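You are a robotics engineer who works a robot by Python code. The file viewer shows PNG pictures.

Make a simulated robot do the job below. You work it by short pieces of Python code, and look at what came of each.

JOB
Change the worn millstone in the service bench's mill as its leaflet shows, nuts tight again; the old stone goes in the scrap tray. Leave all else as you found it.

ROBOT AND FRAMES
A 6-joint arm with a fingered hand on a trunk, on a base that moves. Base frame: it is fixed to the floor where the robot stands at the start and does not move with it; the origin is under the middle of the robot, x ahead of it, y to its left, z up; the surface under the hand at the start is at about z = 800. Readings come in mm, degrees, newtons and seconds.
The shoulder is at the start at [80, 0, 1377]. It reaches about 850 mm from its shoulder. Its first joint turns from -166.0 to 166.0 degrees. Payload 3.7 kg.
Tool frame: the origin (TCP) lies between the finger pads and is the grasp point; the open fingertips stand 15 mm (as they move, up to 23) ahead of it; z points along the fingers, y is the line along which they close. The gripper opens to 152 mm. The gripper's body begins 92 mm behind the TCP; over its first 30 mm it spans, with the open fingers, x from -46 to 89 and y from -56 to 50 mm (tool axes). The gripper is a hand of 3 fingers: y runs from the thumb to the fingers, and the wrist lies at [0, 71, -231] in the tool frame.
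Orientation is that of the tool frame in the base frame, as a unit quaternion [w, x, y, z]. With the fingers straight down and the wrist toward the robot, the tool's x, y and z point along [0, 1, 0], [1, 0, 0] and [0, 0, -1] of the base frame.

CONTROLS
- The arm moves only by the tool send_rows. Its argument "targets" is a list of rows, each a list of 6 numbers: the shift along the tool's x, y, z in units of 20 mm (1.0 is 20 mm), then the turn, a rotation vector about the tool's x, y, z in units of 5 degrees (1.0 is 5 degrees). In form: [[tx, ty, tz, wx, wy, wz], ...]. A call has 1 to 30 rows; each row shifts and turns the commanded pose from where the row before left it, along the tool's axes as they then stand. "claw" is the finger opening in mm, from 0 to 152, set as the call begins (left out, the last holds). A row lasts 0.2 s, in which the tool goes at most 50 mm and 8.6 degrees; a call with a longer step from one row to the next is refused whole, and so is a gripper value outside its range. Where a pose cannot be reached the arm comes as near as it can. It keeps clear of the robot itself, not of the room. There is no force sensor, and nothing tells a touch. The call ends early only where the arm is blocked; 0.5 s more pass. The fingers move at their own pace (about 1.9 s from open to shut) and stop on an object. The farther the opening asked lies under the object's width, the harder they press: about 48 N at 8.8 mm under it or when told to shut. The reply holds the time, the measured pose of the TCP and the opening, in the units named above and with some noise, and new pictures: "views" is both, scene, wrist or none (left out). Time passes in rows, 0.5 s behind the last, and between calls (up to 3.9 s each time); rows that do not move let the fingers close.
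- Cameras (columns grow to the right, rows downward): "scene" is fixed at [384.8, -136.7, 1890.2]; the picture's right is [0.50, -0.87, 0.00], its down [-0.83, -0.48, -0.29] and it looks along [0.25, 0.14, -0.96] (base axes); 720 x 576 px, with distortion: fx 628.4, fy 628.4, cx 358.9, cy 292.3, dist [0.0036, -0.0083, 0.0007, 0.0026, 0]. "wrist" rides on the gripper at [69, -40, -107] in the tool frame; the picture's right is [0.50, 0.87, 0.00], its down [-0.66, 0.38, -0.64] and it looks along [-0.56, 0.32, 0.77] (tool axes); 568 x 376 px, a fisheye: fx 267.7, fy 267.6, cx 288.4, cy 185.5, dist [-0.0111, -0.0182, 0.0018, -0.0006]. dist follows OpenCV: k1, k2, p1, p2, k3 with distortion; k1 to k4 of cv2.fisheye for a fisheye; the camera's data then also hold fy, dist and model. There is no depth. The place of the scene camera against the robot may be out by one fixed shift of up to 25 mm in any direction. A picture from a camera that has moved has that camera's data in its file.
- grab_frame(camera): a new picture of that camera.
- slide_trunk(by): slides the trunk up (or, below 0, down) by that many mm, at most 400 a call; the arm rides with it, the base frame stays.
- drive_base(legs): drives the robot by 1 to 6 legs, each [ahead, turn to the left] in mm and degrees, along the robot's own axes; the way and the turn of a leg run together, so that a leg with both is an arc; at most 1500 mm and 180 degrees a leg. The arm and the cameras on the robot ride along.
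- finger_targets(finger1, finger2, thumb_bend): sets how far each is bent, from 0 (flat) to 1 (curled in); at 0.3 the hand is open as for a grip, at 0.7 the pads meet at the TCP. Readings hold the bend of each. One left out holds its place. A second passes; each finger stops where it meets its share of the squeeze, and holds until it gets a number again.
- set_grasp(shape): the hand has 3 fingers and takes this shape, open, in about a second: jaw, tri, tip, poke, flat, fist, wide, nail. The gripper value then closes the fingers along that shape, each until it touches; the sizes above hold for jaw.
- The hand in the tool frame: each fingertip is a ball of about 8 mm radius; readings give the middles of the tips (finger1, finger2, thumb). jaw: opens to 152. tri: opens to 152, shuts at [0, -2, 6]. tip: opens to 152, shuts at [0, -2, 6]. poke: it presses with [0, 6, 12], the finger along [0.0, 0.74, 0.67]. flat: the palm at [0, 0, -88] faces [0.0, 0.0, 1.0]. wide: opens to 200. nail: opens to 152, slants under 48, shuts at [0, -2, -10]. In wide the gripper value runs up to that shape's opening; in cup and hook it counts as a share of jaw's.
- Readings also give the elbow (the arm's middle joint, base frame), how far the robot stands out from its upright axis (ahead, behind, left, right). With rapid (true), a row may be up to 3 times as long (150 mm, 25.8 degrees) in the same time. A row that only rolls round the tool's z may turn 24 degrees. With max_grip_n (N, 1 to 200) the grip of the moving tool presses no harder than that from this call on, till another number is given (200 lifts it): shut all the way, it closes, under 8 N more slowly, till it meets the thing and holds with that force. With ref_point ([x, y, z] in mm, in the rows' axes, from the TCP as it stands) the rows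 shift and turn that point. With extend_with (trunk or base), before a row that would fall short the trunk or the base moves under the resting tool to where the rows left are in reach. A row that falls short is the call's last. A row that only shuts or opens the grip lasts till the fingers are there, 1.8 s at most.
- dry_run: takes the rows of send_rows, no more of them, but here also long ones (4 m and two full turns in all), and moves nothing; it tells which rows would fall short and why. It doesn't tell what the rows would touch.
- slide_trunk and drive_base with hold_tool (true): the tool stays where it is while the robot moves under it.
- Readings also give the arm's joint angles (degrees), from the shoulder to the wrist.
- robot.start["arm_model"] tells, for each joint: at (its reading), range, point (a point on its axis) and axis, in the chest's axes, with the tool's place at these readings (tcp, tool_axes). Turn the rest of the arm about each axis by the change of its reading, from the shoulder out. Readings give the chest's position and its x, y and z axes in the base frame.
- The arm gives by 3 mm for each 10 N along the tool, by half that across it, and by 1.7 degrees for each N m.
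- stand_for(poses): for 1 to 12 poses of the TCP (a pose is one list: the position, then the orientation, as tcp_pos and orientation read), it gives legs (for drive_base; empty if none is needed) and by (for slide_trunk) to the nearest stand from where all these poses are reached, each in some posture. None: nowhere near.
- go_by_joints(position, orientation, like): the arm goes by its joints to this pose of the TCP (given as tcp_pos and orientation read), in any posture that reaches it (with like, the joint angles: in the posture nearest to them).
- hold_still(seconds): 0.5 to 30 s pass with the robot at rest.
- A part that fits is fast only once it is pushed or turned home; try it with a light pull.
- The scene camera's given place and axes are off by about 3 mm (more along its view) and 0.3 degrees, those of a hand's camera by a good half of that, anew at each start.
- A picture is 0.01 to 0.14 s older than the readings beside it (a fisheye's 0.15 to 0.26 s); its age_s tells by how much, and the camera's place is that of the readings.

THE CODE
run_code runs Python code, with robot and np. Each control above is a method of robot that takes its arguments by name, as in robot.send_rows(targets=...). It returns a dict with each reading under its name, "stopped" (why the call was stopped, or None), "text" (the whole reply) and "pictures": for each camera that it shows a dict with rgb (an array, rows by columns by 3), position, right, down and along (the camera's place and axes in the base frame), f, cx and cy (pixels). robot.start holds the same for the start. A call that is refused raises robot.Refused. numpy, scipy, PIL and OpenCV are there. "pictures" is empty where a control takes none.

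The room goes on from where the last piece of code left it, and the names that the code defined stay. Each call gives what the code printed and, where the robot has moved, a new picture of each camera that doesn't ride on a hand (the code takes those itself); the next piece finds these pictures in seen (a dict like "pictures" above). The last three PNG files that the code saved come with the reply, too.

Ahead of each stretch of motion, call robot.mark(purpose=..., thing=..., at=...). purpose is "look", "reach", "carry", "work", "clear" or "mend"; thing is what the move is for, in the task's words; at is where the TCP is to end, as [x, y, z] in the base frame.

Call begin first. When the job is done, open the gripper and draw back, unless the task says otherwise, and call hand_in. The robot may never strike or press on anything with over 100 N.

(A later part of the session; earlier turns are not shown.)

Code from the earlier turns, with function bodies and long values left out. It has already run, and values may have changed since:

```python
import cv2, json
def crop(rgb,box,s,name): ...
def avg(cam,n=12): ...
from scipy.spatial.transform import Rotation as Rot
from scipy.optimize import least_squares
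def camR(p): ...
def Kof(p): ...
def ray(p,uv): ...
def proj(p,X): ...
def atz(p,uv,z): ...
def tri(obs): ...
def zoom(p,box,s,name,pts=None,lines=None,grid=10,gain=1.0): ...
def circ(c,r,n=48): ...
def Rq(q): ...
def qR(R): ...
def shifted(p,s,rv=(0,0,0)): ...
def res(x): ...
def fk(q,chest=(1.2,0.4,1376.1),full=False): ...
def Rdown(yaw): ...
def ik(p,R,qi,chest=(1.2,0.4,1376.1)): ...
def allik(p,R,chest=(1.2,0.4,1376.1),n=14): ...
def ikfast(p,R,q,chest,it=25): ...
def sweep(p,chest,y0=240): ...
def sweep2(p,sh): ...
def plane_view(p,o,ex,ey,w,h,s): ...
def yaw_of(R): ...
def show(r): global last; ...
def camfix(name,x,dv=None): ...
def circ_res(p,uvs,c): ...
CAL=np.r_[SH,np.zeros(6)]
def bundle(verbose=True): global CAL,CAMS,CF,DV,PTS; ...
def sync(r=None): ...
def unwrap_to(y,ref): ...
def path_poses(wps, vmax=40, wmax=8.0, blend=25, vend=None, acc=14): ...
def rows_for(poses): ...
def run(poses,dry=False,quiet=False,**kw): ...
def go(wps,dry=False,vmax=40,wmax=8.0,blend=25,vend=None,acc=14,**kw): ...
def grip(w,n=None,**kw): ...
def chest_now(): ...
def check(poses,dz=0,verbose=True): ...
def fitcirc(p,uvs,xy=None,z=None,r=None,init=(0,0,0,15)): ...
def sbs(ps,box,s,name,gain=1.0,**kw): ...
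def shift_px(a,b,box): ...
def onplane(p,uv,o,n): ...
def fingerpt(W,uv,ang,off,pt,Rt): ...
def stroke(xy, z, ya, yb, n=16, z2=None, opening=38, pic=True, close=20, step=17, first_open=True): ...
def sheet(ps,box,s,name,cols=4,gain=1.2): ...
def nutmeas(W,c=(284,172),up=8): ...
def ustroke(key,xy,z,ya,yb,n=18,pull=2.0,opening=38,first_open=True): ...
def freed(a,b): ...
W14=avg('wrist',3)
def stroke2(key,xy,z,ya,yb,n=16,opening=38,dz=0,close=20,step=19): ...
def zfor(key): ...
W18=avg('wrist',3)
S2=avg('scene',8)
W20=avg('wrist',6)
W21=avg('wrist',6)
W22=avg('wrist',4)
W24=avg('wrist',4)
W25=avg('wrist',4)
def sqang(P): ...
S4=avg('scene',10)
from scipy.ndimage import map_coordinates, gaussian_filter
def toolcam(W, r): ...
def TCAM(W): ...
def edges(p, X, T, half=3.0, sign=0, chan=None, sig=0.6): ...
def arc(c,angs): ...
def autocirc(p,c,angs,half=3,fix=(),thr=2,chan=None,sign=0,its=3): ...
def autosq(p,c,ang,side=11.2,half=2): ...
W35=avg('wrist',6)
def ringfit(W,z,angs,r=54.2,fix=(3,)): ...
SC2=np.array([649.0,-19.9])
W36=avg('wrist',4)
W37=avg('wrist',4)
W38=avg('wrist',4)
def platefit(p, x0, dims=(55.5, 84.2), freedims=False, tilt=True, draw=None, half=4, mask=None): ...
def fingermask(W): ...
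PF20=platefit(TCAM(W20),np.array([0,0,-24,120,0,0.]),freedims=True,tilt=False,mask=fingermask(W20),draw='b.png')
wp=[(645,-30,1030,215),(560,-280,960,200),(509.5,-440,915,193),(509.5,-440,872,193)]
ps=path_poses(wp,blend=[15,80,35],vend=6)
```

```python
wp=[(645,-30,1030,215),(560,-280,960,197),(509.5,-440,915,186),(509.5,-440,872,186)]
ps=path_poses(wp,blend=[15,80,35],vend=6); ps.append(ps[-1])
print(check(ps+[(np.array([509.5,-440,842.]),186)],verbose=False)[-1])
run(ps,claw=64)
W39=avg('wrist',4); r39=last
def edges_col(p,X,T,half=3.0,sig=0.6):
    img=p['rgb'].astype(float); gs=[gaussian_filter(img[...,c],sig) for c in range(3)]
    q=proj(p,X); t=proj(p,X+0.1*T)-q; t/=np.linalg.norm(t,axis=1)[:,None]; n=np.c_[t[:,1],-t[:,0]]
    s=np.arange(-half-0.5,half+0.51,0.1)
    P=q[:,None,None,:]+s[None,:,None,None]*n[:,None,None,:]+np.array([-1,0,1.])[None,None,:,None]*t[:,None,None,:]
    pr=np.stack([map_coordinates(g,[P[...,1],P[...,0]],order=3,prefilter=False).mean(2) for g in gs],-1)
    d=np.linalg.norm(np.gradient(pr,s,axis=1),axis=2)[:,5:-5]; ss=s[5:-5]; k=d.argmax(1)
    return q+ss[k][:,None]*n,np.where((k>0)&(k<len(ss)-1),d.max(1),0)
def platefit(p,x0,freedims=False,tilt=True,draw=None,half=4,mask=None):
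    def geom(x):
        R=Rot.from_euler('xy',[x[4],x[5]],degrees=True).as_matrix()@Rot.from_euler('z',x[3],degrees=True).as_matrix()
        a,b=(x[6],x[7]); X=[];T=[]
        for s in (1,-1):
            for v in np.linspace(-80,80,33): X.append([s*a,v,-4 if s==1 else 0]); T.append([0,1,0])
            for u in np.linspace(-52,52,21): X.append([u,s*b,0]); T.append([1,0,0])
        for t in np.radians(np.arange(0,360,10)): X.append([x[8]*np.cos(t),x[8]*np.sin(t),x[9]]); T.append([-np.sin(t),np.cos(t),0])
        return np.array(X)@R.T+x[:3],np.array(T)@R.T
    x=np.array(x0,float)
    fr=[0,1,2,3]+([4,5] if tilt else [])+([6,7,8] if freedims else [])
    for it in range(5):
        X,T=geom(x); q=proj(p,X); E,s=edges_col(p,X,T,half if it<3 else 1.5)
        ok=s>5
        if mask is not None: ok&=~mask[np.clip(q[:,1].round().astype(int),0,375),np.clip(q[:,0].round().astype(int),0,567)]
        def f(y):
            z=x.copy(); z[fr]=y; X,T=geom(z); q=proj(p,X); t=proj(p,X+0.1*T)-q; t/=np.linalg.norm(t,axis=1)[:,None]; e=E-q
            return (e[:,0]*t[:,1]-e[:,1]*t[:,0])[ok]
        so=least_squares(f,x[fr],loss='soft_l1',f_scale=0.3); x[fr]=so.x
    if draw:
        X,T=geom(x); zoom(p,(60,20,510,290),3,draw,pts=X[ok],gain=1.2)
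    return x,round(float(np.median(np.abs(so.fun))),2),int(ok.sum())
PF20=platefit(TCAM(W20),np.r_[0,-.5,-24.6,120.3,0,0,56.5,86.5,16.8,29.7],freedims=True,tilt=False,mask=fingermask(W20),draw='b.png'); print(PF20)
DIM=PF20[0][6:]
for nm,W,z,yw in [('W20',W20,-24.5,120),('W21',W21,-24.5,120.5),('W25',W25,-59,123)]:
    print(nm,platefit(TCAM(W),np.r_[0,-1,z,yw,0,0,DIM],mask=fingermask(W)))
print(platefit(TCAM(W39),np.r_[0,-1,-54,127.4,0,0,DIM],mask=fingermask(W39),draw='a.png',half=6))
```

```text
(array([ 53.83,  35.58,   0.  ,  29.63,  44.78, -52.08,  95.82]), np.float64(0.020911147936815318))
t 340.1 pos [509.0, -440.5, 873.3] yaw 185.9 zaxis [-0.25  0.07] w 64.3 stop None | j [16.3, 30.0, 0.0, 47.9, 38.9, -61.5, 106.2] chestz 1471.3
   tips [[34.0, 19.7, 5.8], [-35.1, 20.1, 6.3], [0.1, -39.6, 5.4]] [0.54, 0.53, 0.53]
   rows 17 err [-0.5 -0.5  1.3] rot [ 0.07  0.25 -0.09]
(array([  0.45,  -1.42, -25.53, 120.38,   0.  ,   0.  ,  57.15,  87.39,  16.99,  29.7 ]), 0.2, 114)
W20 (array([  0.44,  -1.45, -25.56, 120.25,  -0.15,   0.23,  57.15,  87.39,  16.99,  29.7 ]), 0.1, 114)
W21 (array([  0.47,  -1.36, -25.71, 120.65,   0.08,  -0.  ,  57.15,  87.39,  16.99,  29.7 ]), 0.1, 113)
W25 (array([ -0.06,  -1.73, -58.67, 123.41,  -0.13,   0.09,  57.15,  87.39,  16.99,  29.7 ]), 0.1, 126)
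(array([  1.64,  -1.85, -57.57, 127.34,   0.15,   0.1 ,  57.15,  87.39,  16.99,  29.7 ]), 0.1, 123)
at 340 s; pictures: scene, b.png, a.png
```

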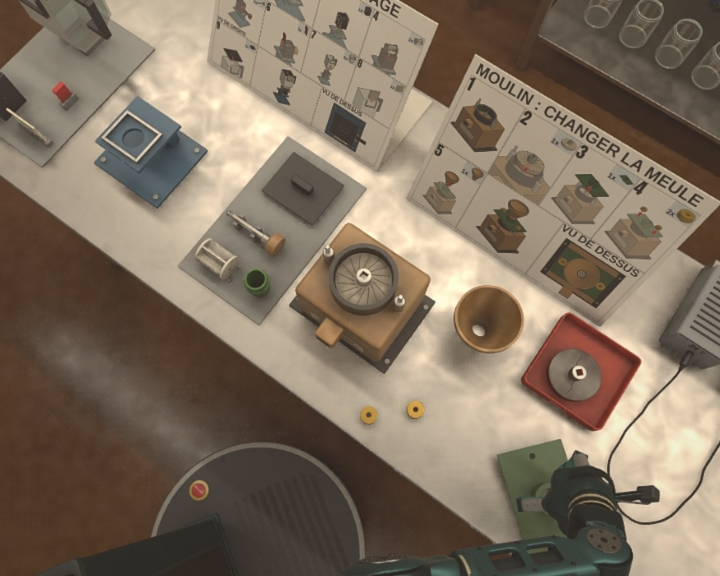

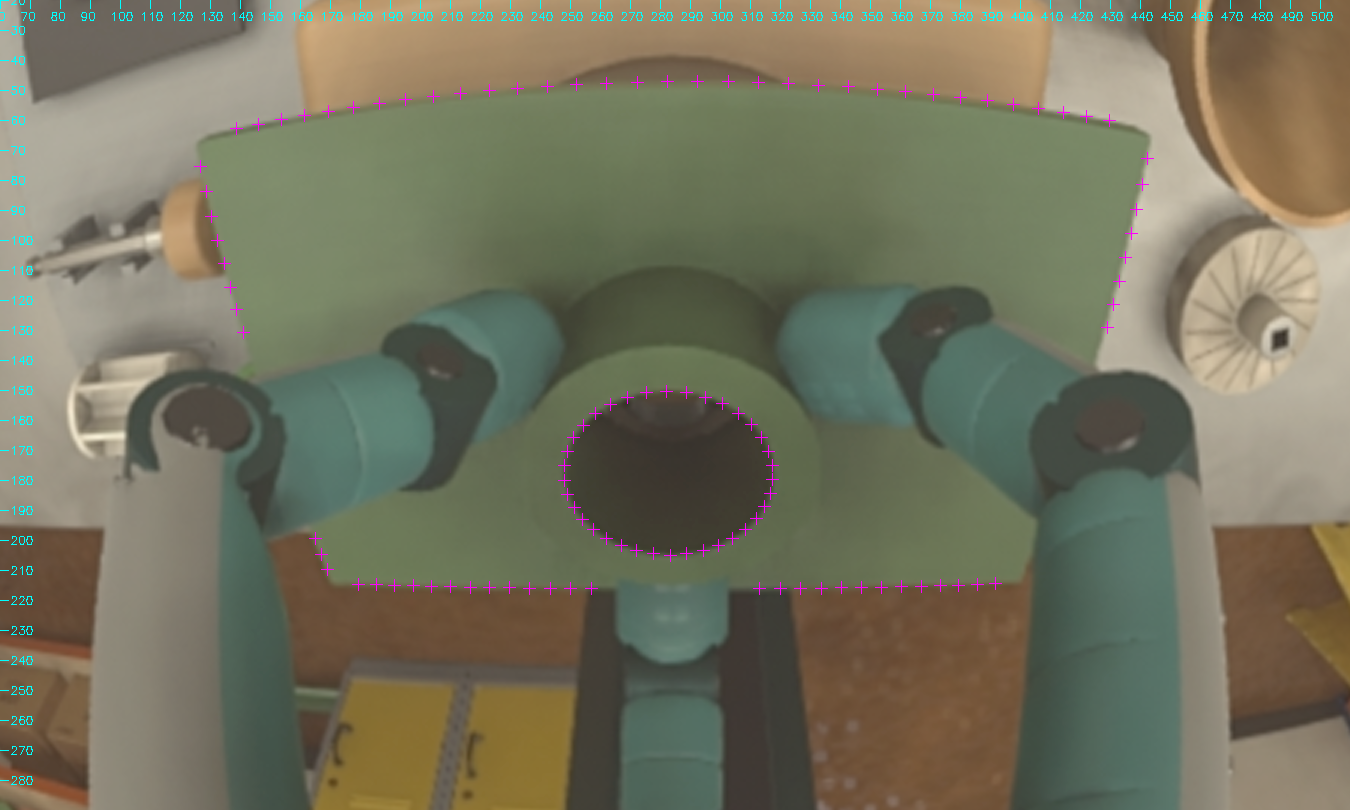

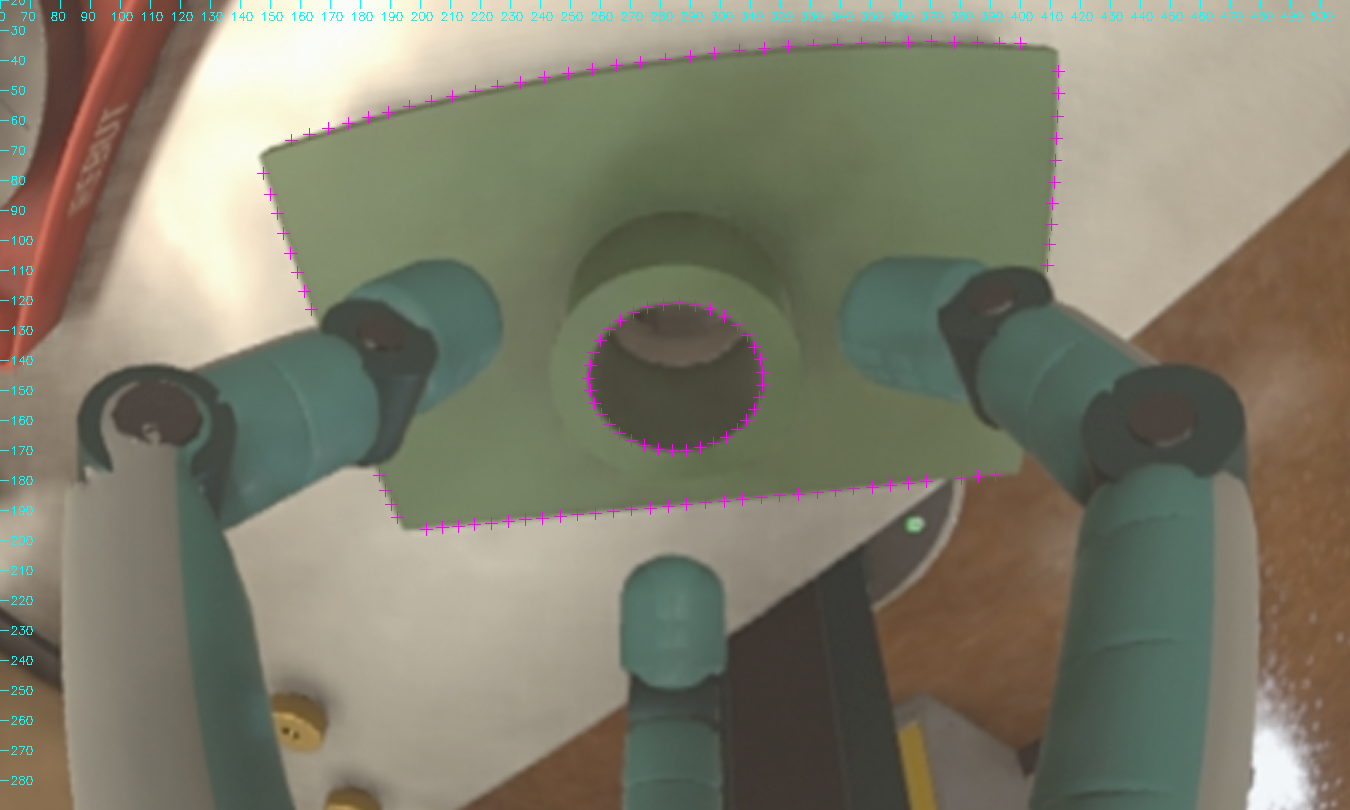

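```python
PP=np.array([508.3,-439.7])
run([(np.r_[PP,z],186) for z in (862,851,843,840)])
run([(np.r_[PP,840],186)]*3,claw=35,max_grip_n=38)
W40=avg('wrist',4); r40=last
pf=platefit(TCAM(W40),np.r_[0,-1,-25.5,127.4,0,0,DIM],mask=fingermask(W40)); print(pf)
robot.mark(purpose='carry',thing='cover plate',at=[648.6,-19.7,995])
yawP=233.9+120.3-pf[0][3]; print(yawP)
wp=[(508.3,-439.7,900,186),(545,-370,1030,192),(610,-160,1052,212),(648.7,-19.7,1052,yawP),(648.7,-19.7,1028,yawP)]
ps=path_poses(wp,blend=[30,70,70,12],vend=5,vmax=32,acc=9); ps+=[ps[-1]]*2
o=check(ps)
```

```text
t 341.2 pos [507.3, -439.0, 841.9] yaw 185.9 zaxis [-0.25  0.07] w 64.3 stop None | j [16.4, 34.4, 0.0, 32.0, 43.9, -52.9, 97.1] chestz 1471.3
   tips [[34.0, 19.7, 5.8], [-35.1, 20.1, 6.3], [0.1, -39.6, 5.4]] [0.54, 0.53, 0.53]
   rows 4 err [-1.   0.7  1.9] rot [ 0.07  0.25 -0.09]
t 343.2 pos [507.6, -436.3, 839.8] yaw 185.9 zaxis [-0.32 -0.02] w 44.8 stop None | j [16.4, 34.2, 0.0, 32.3, 43.7, -53.0, 97.2] chestz 1470.6
   tips [[23.6, 13.5, 5.2], [-25.5, 14.0, 5.8], [0.0, -27.6, 5.4]] [0.6, 0.6, 0.58]
   rows 3 err [-0.7  3.4 -0.2] rot [-0.02  0.32 -0.09]
(array([  0.64,  -1.22, -21.42, 128.53,   0.04,   0.39,  57.15,  87.39,  16.99,  29.7 ]), 0.1, 115)
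225.6652824088418
[ 508. -440.  849.] 186 [ 54.  33.  37.  43. -55. 100.] 0.0
[ 508. -440.  866.] 186 [ 54.  30.  46.  40. -60. 105.] 0.0
[ 509. -438.  892.] 186 [ 54.  28.  56.  37. -66. 110.] 0.0
[ 514. -428.  921.] 187 [ 52.  26.  66.  36. -72. 115.] 0.0
[ 522. -414.  947.] 188 [ 51.  25.  73.  34. -77. 120.] 0.0
[ 529. -400.  974.] 189 [ 49.  24.  80.  34. -82. 124.] 0.0
[ 537. -383.  998.] 191 [ 47.  24.  86.  33. -86. 127.] 0.0
[ 546. -361. 1017.] 193 [ 44.  23.  91.  33. -90. 130.] 0.0
[ 556. -334. 1030.] 195 [ 41.  23.  95.  32. -92. 133.] 0.0
[ 565. -306. 1037.] 198 [ 37.  22.  98.  32. -94. 135.] 0.0
[ 574. -276. 1040.] 201 [ 33.  21. 100.  31. -94. 136.] 0.0
[ 583. -247. 1043.] 204 [ 29.  21. 101.  31. -94. 138.] 0.0
[ 592. -218. 1046.] 206 [ 25.  21. 102.  30. -95. 139.] 0.0
[ 601. -188. 1048.] 209 [ 21.  21. 103.  30. -95. 140.] 0.0
[ 610. -159. 1050.] 212 [ 16.  21. 103.  29. -94. 141.] 0.0
[ 618. -129. 1051.] 215 [ 12.  22. 102.  28. -94. 142.] 0.0
[ 627.  -99. 1052.] 218 [  8.  22. 101.  28. -93. 143.] 0.0
[ 635.  -70. 1052.] 221 [  4.  24.  99.  27. -92. 143.] 0.0
[ 643.  -40. 1052.] 224 [  0.  25.  96.  27. -90. 143.] 0.0
[ 648.  -21. 1046.] 226 [ -2.  26.  94.  26. -88. 143.] 0.0
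[ 649.  -20. 1033.] 226 [ -2.  25.  92.  26. -86. 142.] 0.0
[ 649.  -20. 1028.] 226 [ -2.  25.  91.  26. -85. 141.] 0.0
[ 649.  -20. 1028.] 226 [ -2.  25.  91.  26. -85. 141.] 0.0
[ 649.  -20. 1028.] 226 [ -2.  25.  91.  26. -85. 141.] 0.0
at 343 s; pictures: scene
```

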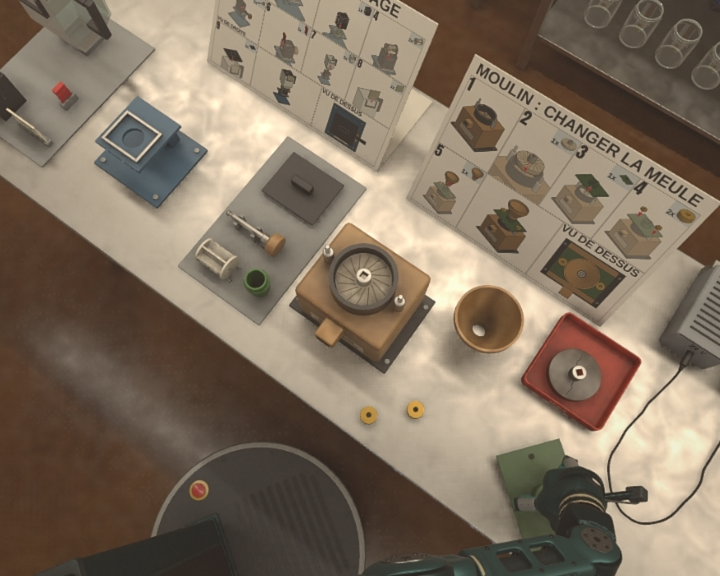

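```python
robot.mark(purpose='carry',thing='cover plate',at=[648.6,-19.7,991])
wp=[(508.3,-439.7,900,186),(545,-370,1030,192),(610,-160,1050,212),(648.7,-19.7,1048,yawP),(648.7,-19.7,1018,yawP)]
ps=path_poses(wp,blend=[30,70,70,12],vend=5,vmax=32,acc=9); ps+=[ps[-1]]*2
run(ps)
W41=avg('wrist',6); r41=last
pf=platefit(TCAM(W41),pf[0],mask=fingermask(W41),draw='a.png'); print(pf)
zoom(W41,(140,0,430,130),5,'b.png',gain=1.2); zoom(W20,(140,0,430,130),5,'c.png',gain=1.2)
```

```text
t 348.0 pos [649.5, -18.9, 1018.2] yaw 225.4 zaxis [-0.26 -0.02] w 44.7 stop None | j [-39.5, 24.4, 0.0, 89.8, 26.3, -83.7, 140.9] chestz 1469.9
   tips [[23.6, 13.5, 5.2], [-25.5, 14.0, 5.8], [0.1, -26.2, 4.4]] [0.6, 0.6, 0.58]
   rows 24 err [0.8 0.8 0.2] rot [-0.02  0.26 -0.23]
(array([  0.49,  -1.11, -21.53, 129.12,  -0.31,   0.44,  57.15,  87.39,  16.99,  29.7 ]), 0.09, 112)
at 348 s; pictures: scene, a.png, b.png, c.png
```

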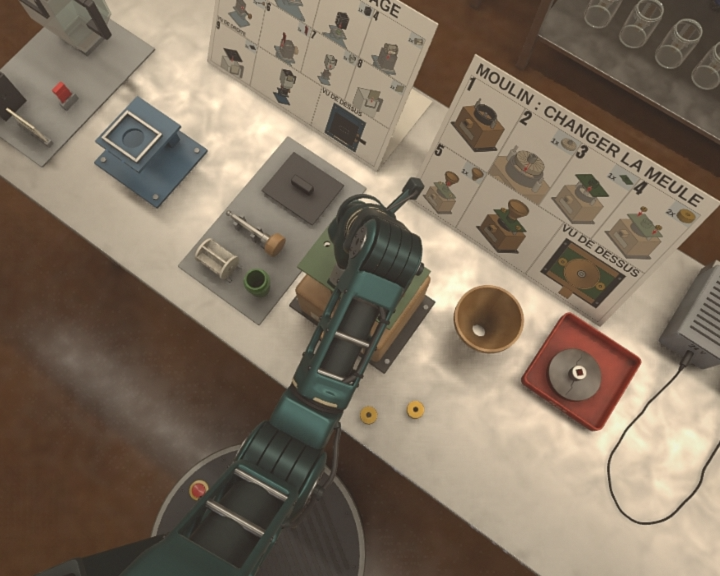

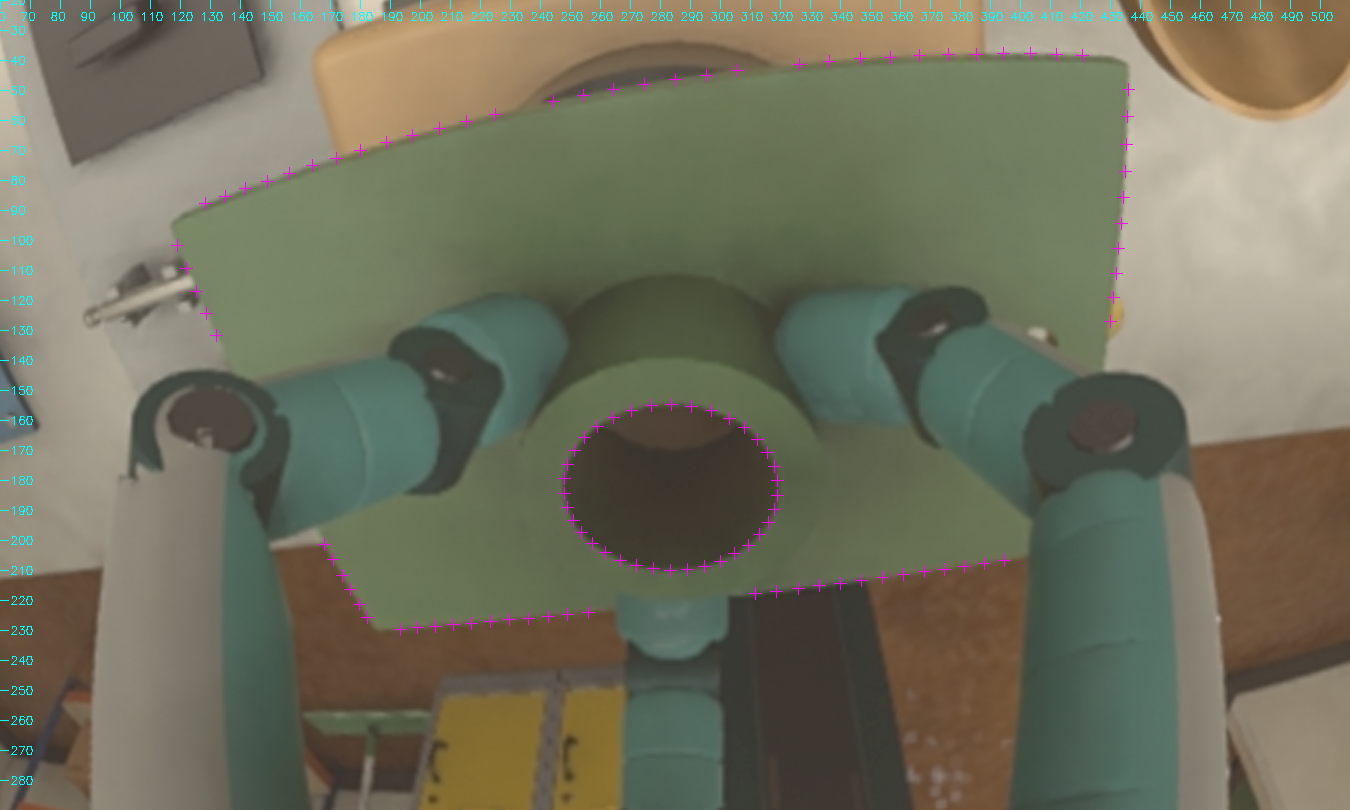

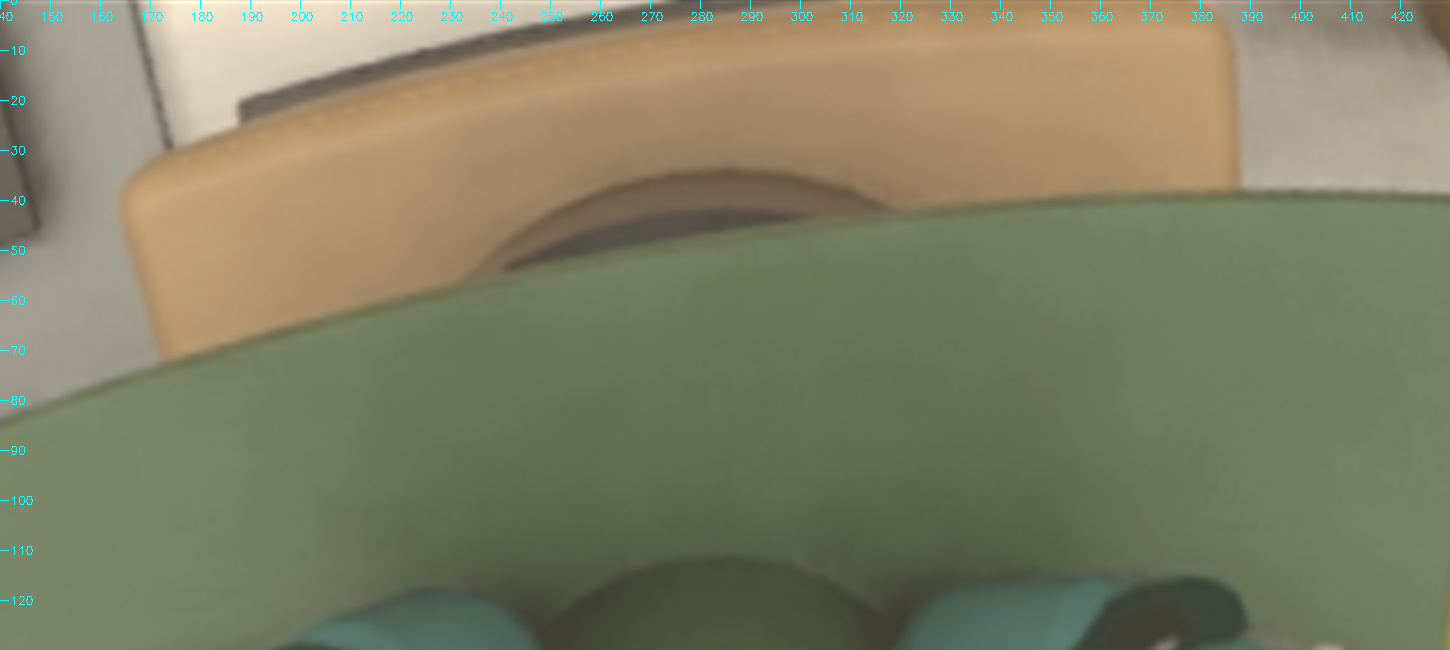

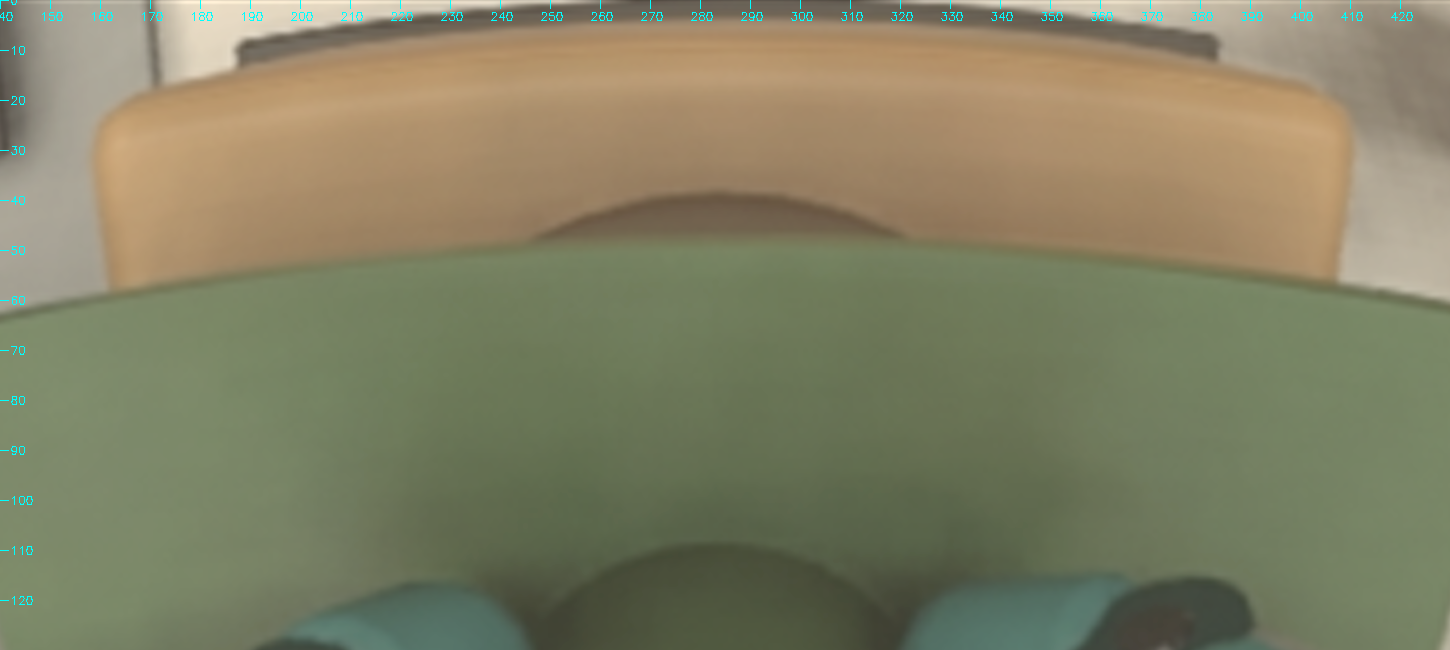

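```python
def millfit(W,z,yaw0,b=None,ringang=None,freeb=False,half=3):
    p=TCAM(W)
    x=np.array([0,0,z,yaw0,b or 87.,54.2])
    def geom(x):
        R=Rot.from_euler('z',x[3],degrees=True).as_matrix(); X=[];T=[]
        for s in (1,-1):
            for u in np.linspace(20,62,22): X.append([u,s*x[4],-2]); T.append([1,0,0])
        for t in np.radians(np.arange(-40,41,3)): X.append([x[5]*np.cos(t),x[5]*np.sin(t),0]); T.append([-np.sin(t),np.cos(t),0])
        return np.array(X)@R.T+x[:3],np.array(T)@R.T
    im=cv2.GaussianBlur(W['rgb'],(0,0),0.8).astype(float); green=cv2.dilate((im[...,1]>im[...,0]+2).astype(np.uint8),np.ones((7,7),np.uint8))>0
    fr=[0,1,3]+([4] if freeb else [])
    for it in range(5):
        X,T=geom(x); q=proj(p,X); E,s=edges_col(p,X,T,half if it<3 else 1.5)
        ok=(s>5)&~green[np.clip(q[:,1].round().astype(int),0,375),np.clip(q[:,0].round().astype(int),0,567)]&(q[:,1]>4)
        def f(y):
            z_=x.copy(); z_[fr]=y; X,T=geom(z_); q=proj(p,X); t=proj(p,X+0.1*T)-q; t/=np.linalg.norm(t,axis=1)[:,None]; e=E-q
            return (e[:,0]*t[:,1]-e[:,1]*t[:,0])[ok]
        so=least_squares(f,x[fr],loss='soft_l1',f_scale=0.3); x[fr]=so.x
    return x,round(float(np.median(np.abs(so.fun))),2),int(ok[:22].sum()),int(ok[22:44].sum()),int(ok[44:].sum())
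ZB=928
m20=millfit(W20,ZB-994.8,120.2,freeb=True,half=5); print(m20)
for W,r in [(W21,1039),(W41,1018.5),(W35,1007.3),(W36,987.3)]:
    print(millfit(W,ZB-r,354.1-{1039:233.9,1018.5:225.4}.get(r,215.1),b=m20[0][4]))
S5=avg('scene',10); sbs([S2,S4,S5],(295,225,345,285),9,'a.png',gain=1.3)
zoom(W41,(385,115,430,150),20,'b.png',grid=5,gain=1.2)
```

```text
(array([ -0.79,   0.32, -66.8 , 120.41,  84.28,  54.2 ]), 0.09, 7, 7, 17)
(array([  -1.6 ,    0.46, -111.  ,  120.43,   84.28,   54.2 ]), 0.2, 11, 11, 27)
(array([ -0.79,   0.59, -90.5 , 128.29,  84.28,  54.2 ]), 0.1, 10, 8, 23)
(array([ -1.45,   1.44, -79.3 , 138.63,  84.28,  54.2 ]), 0.3, 22, 19, 26)
(array([ -0.54,   0.55, -59.3 , 138.36,  84.28,  54.2 ]), 0.3, 22, 20, 26)
at 348 s; pictures: a.png, b.png
```

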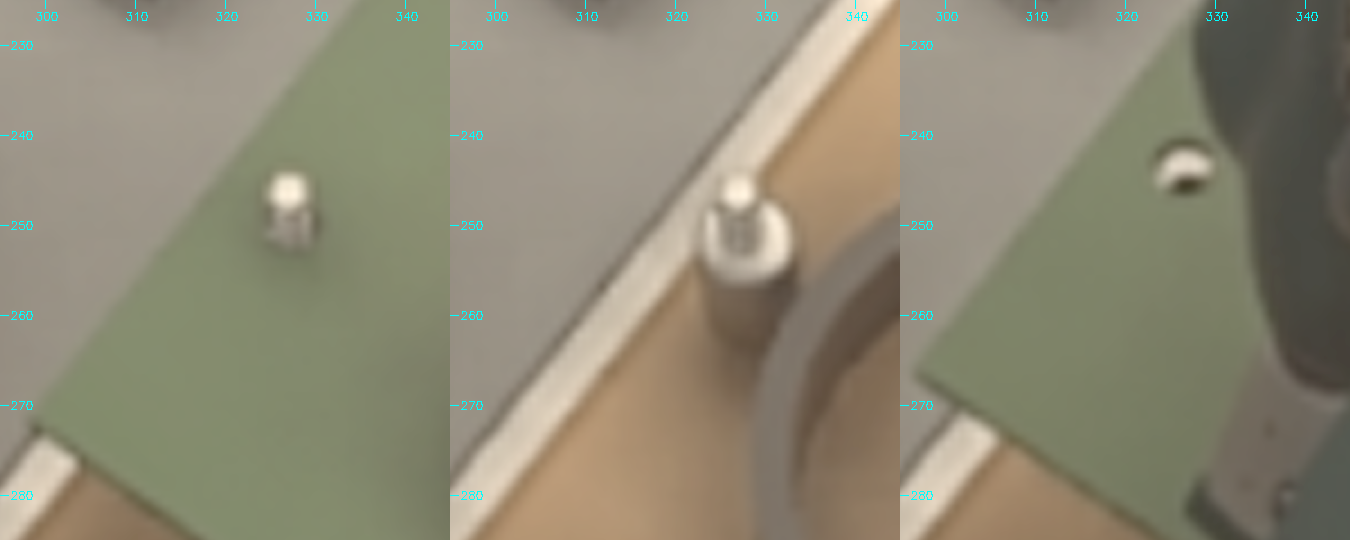

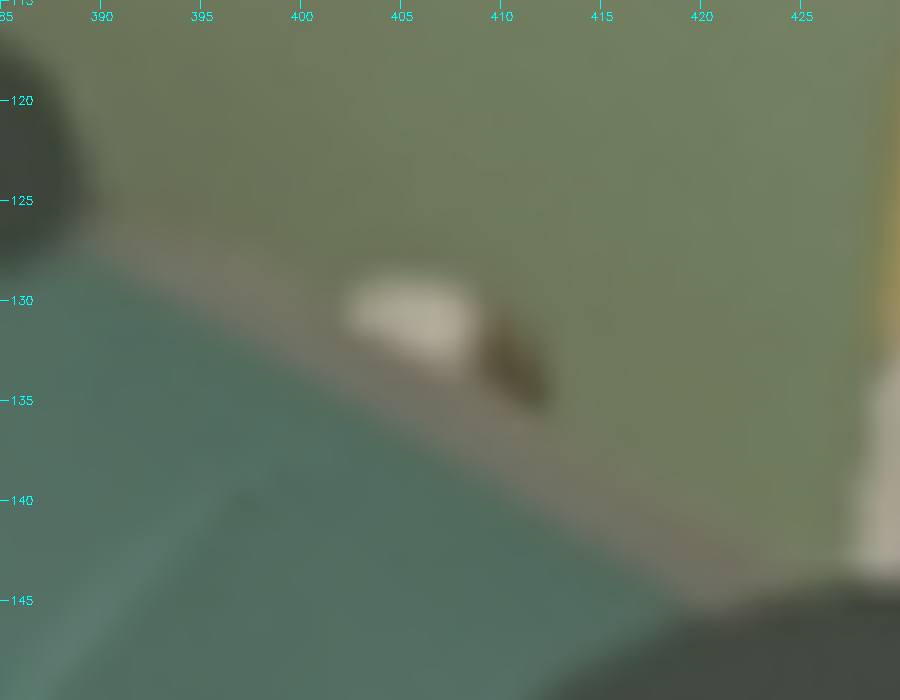

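```python
PC2=np.array([648.7,-19.7]); yP=yawP-0.6
run([(np.r_[PC2,z],yP) for z in (1016,1013,1010,1007,1004)])
if last['tcp_pos'][2]<1007.5:
    run([(np.r_[PC2,z],yP) for z in (1000,996,993,990,988,987,987)])
W42=avg('wrist',6); r42=last
print(platefit(TCAM(W42),pf[0],mask=fingermask(W42)))
zoom(W42,(60,0,510,290),3,'a.png',gain=1.2)
S6=avg('scene',10); sbs([S2,S6],(290,225,345,285),10,'b.png',gain=1.3)
```

```text
t 349.3 pos [650.6, -18.3, 1004.8] yaw 225.1 zaxis [-0.3  -0.12] w 44.7 stop None | j [-39.6, 23.8, 0.0, 87.8, 26.1, -81.2, 140.3] chestz 1469.9
   tips [[23.6, 13.5, 5.2], [-25.5, 14.0, 5.8], [0.1, -26.2, 4.4]] [0.6, 0.6, 0.58]
   rows 5 err [1.9 1.4 0.8] rot [-0.12  0.3   0.01]
t 350.8 pos [648.9, -19.8, 991.2] yaw 224.8 zaxis [-0.11  0.04] w 44.7 stop None | j [-39.5, 23.2, 0.0, 85.5, 26.4, -78.4, 138.9] chestz 1470.6
   tips [[23.6, 13.5, 5.2], [-25.5, 14.0, 5.8], [0.1, -26.2, 4.4]] [0.6, 0.6, 0.58]
   rows 7 err [ 0.2 -0.1  4.2] rot [ 0.04  0.11 -0.24]
(array([  0.56,  -1.09, -21.42, 129.14,  -0.12,   0.19,  57.15,  87.39,  16.99,  29.7 ]), 0.1, 114)
at 351 s; pictures: scene, a.png, b.png
```

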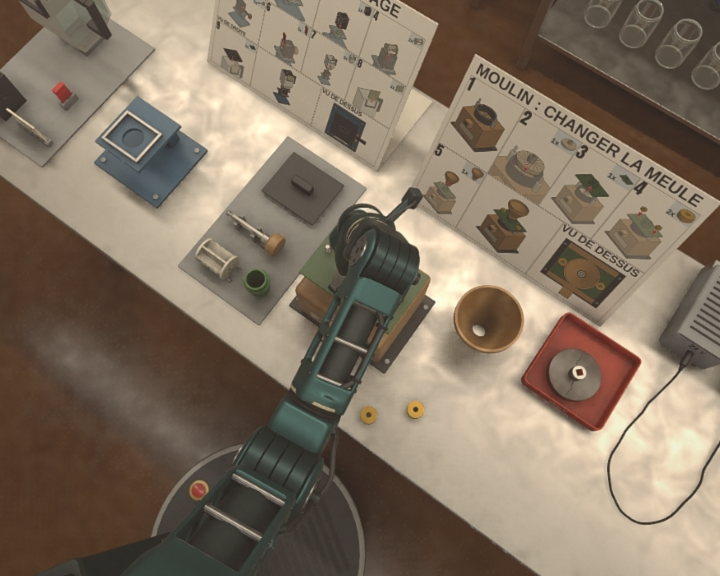

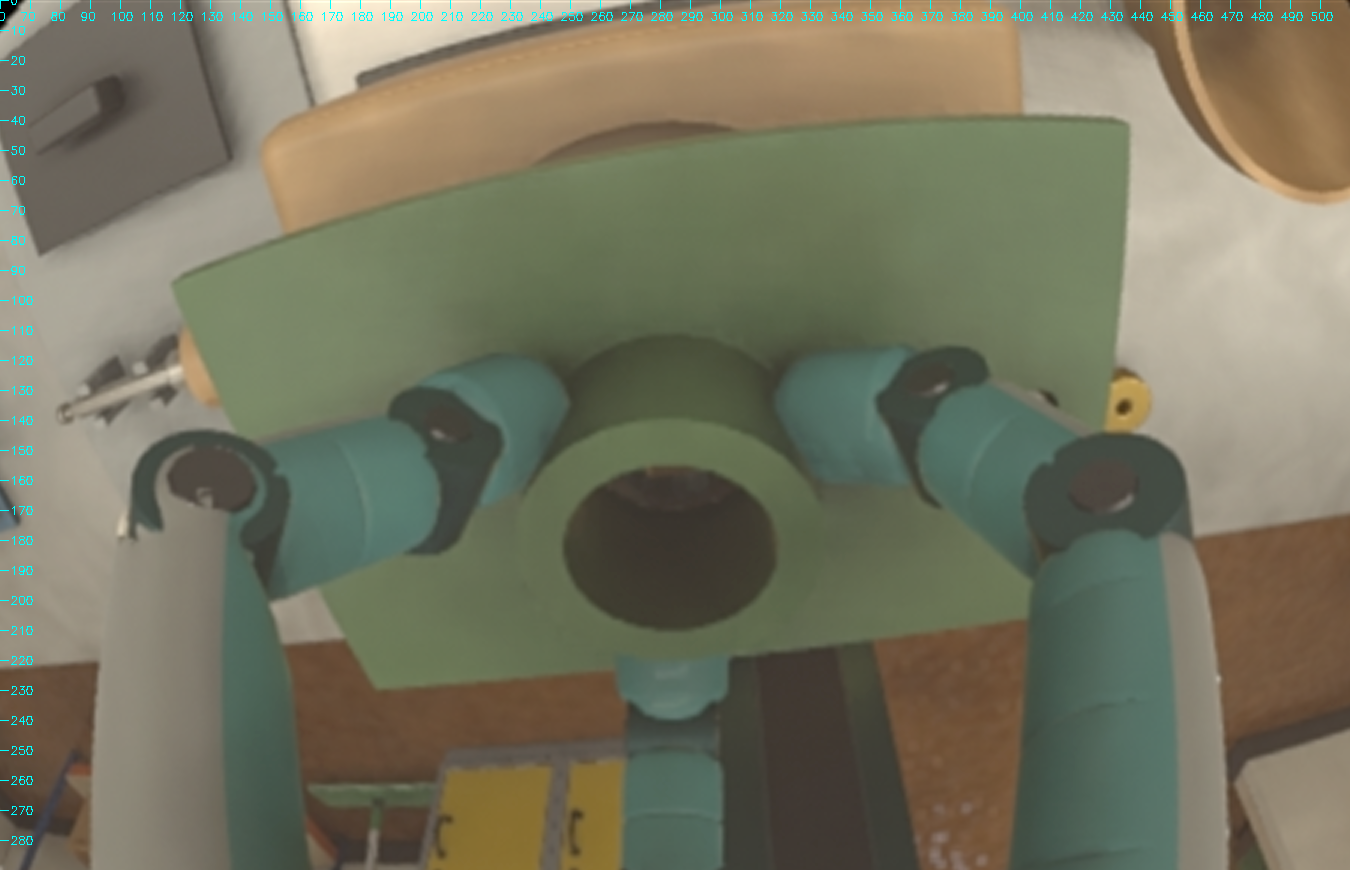

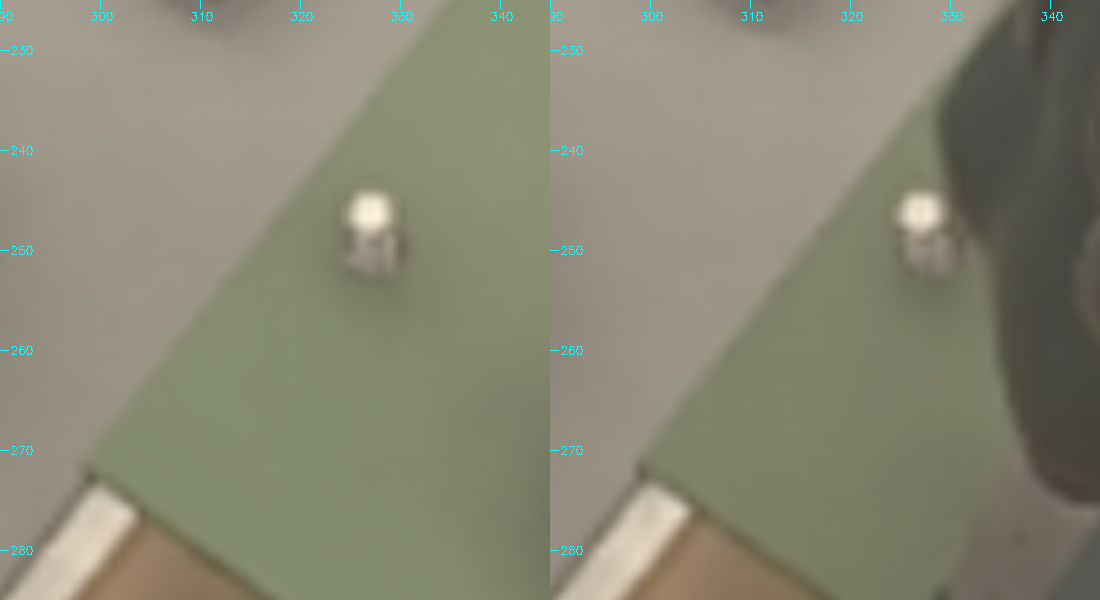

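```python
robot.mark(purpose='clear',thing='cover plate',at=[648.7,-19.7,1025])
run([(np.r_[PC2,z],yP) for z in (990,991,998,1014)],claw=58)
print(atz(camfix(W14,CAL),(287.3,141.3),816),atz(camfix(W18,CAL),(279.5,139.3),816),atz(CAMS['S'],[(415.7,409.5),(368.6,415)],816))
robot.mark(purpose='reach',thing='right nut',at=[530,-190,815])
wp=[(645,-25,1035,224),(545,-178,1015,203),(529.5,-190,838,200)]
ps=path_poses(wp,blend=[12,70],vend=6); ps.append(ps[-1])
run(ps,claw=42)
W43=avg('wrist',4); r43=last
zoom(W43,(200,80,370,240),6,'a.png',gain=1.2)
S7=avg('scene',10); sbs([S2,S7],(290,210,440,345),4.7,'b.png',gain=1.3)
```

```text
t 352.2 pos [648.3, -19.8, 1015.1] yaw 225.0 zaxis [-0.21  0.09] w 58.6 stop None | j [-39.5, 24.2, 0.0, 89.4, 26.1, -83.0, 141.1] chestz 1470.5
   tips [[31.9, 18.7, 6.6], [-31.7, 20.1, 6.0], [1.0, -38.2, 5.8]] [0.55, 0.55, 0.55]
   rows 4 err [-0.4 -0.1  1.1] rot [ 0.09  0.21 -0.09]
[ 529.59 -190.76  816.  ] [ 484.1  -126.83  816.  ] [[ 527.97 -192.39  816.  ]
 [ 480.31 -127.65  816.  ]]
t 354.9 pos [528.6, -189.1, 840.1] yaw 200.1 zaxis [-0.16 -0.03] w 42.8 stop None | j [-13.5, 4.2, 0.0, 79.9, 31.8, -57.4, 125.1] chestz 1470.6
   tips [[24.2, 14.3, 6.2], [-24.6, 13.3, 6.5], [-0.2, -28.8, 6.4]] [0.59, 0.59, 0.59]
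   rows 13 err [-0.9  0.9  2.1] rot [-0.03  0.16  0.11]
at 355 s; pictures: scene, a.png, b.png
```

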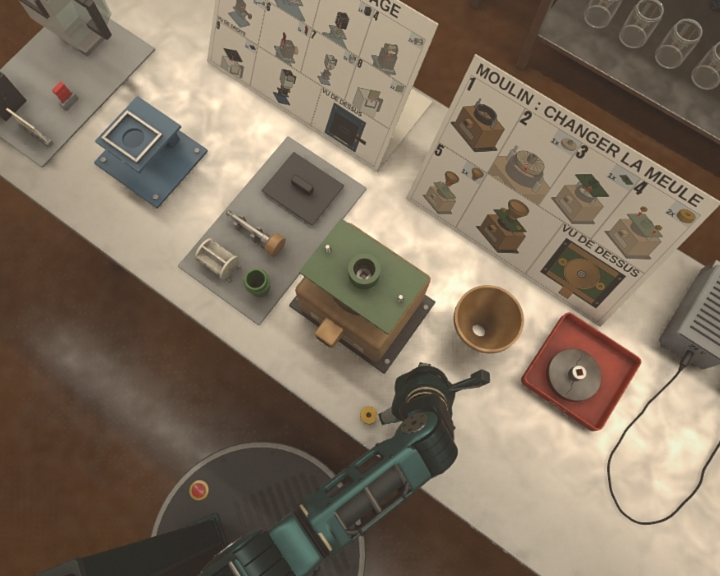

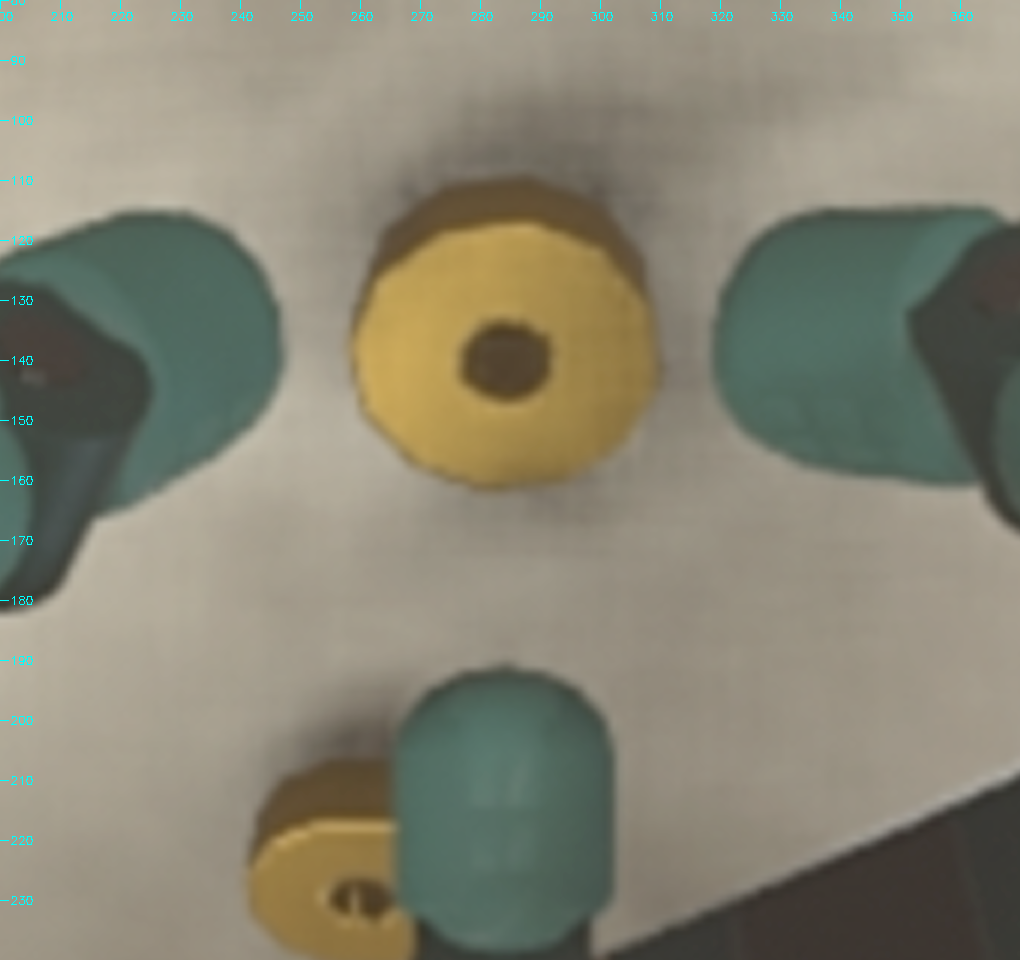

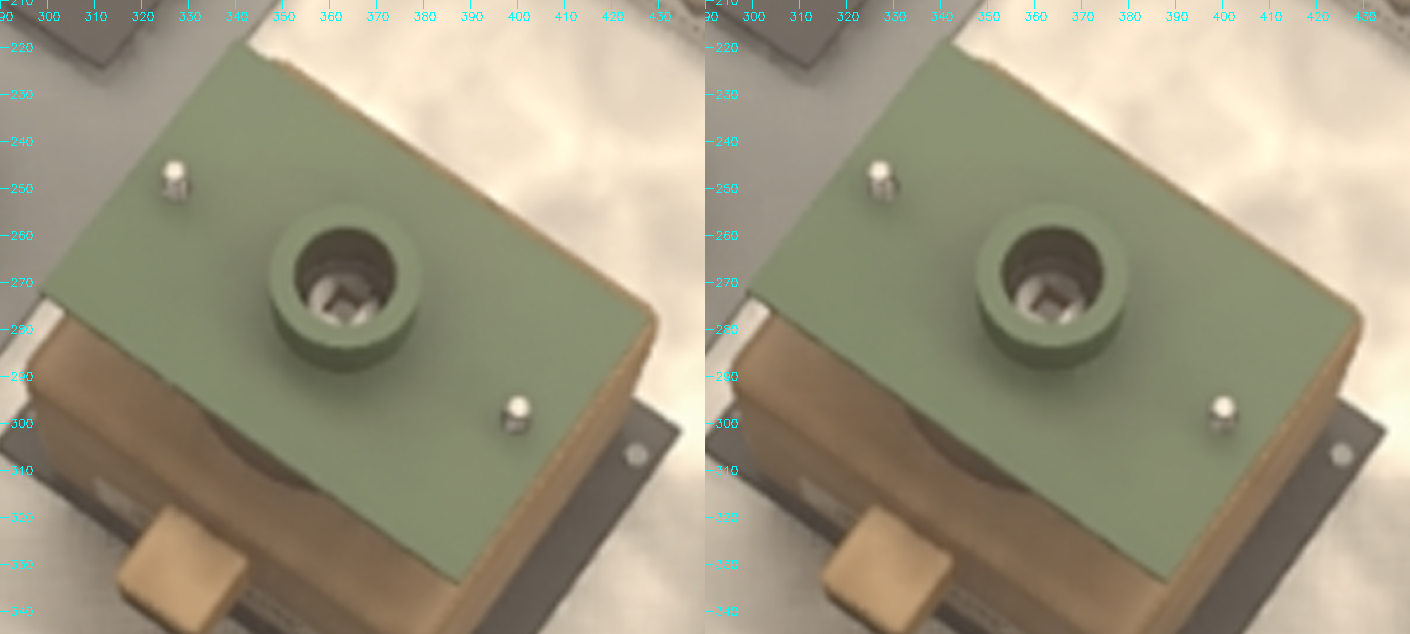

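```python
t=TCAM(W43); print(autocirc(t,(0,0,-27,4.3),np.arange(0,360,15),half=3,fix=(2,)),autocirc(t,(0,0,-27,14.7),np.arange(0,360,7.5),half=3,fix=(3,)))
NP=np.array([529.7,-190.2])
run([(np.r_[NP,z],200) for z in (829,821,816.5,815.3,815.3)],claw=38)
W44=avg('wrist',4); r44=last
run([(np.r_[NP,815.3],200)]*2,claw=20,max_grip_n=20)
W45=avg('wrist',4); r45=last
sbs([W44,W45],(230,110,340,220),6,'a.png',gain=1.2)
```

```text
(array([ -1.21,   2.21, -27.  ,   4.37]), 0.11, 24) (array([ -1.74,   3.21, -24.4 ,  14.7 ]), 0.3, 48)
t 356.7 pos [528.1, -189.2, 816.2] yaw 200.1 zaxis [ 0. -0.] w 37.2 stop None | j [-13.4, 5.5, 0.0, 72.8, 34.1, -52.6, 121.1] chestz 1470.6
   tips [[23.1, 13.0, 5.9], [-22.8, 14.1, 6.6], [-0.2, -27.2, 6.0]] [0.6, 0.6, 0.6]
   rows 5 err [-1.6  1.   0.9] rot [0.   0.   0.11]
t 357.8 pos [527.8, -188.9, 816.0] yaw 200.1 zaxis [ 0. -0.] w 26.2 stop None | j [-13.4, 5.4, 0.0, 72.9, 34.1, -52.6, 121.2] chestz 1470.5
   tips [[17.9, 10.9, 5.3], [-15.7, 8.3, 5.0], [0.1, -17.8, 5.0]] [0.64, 0.65, 0.64]
   rows 2 err [-1.9  1.3  0.7] rot [0.   0.   0.11]
at 358 s; pictures: scene, a.png
```

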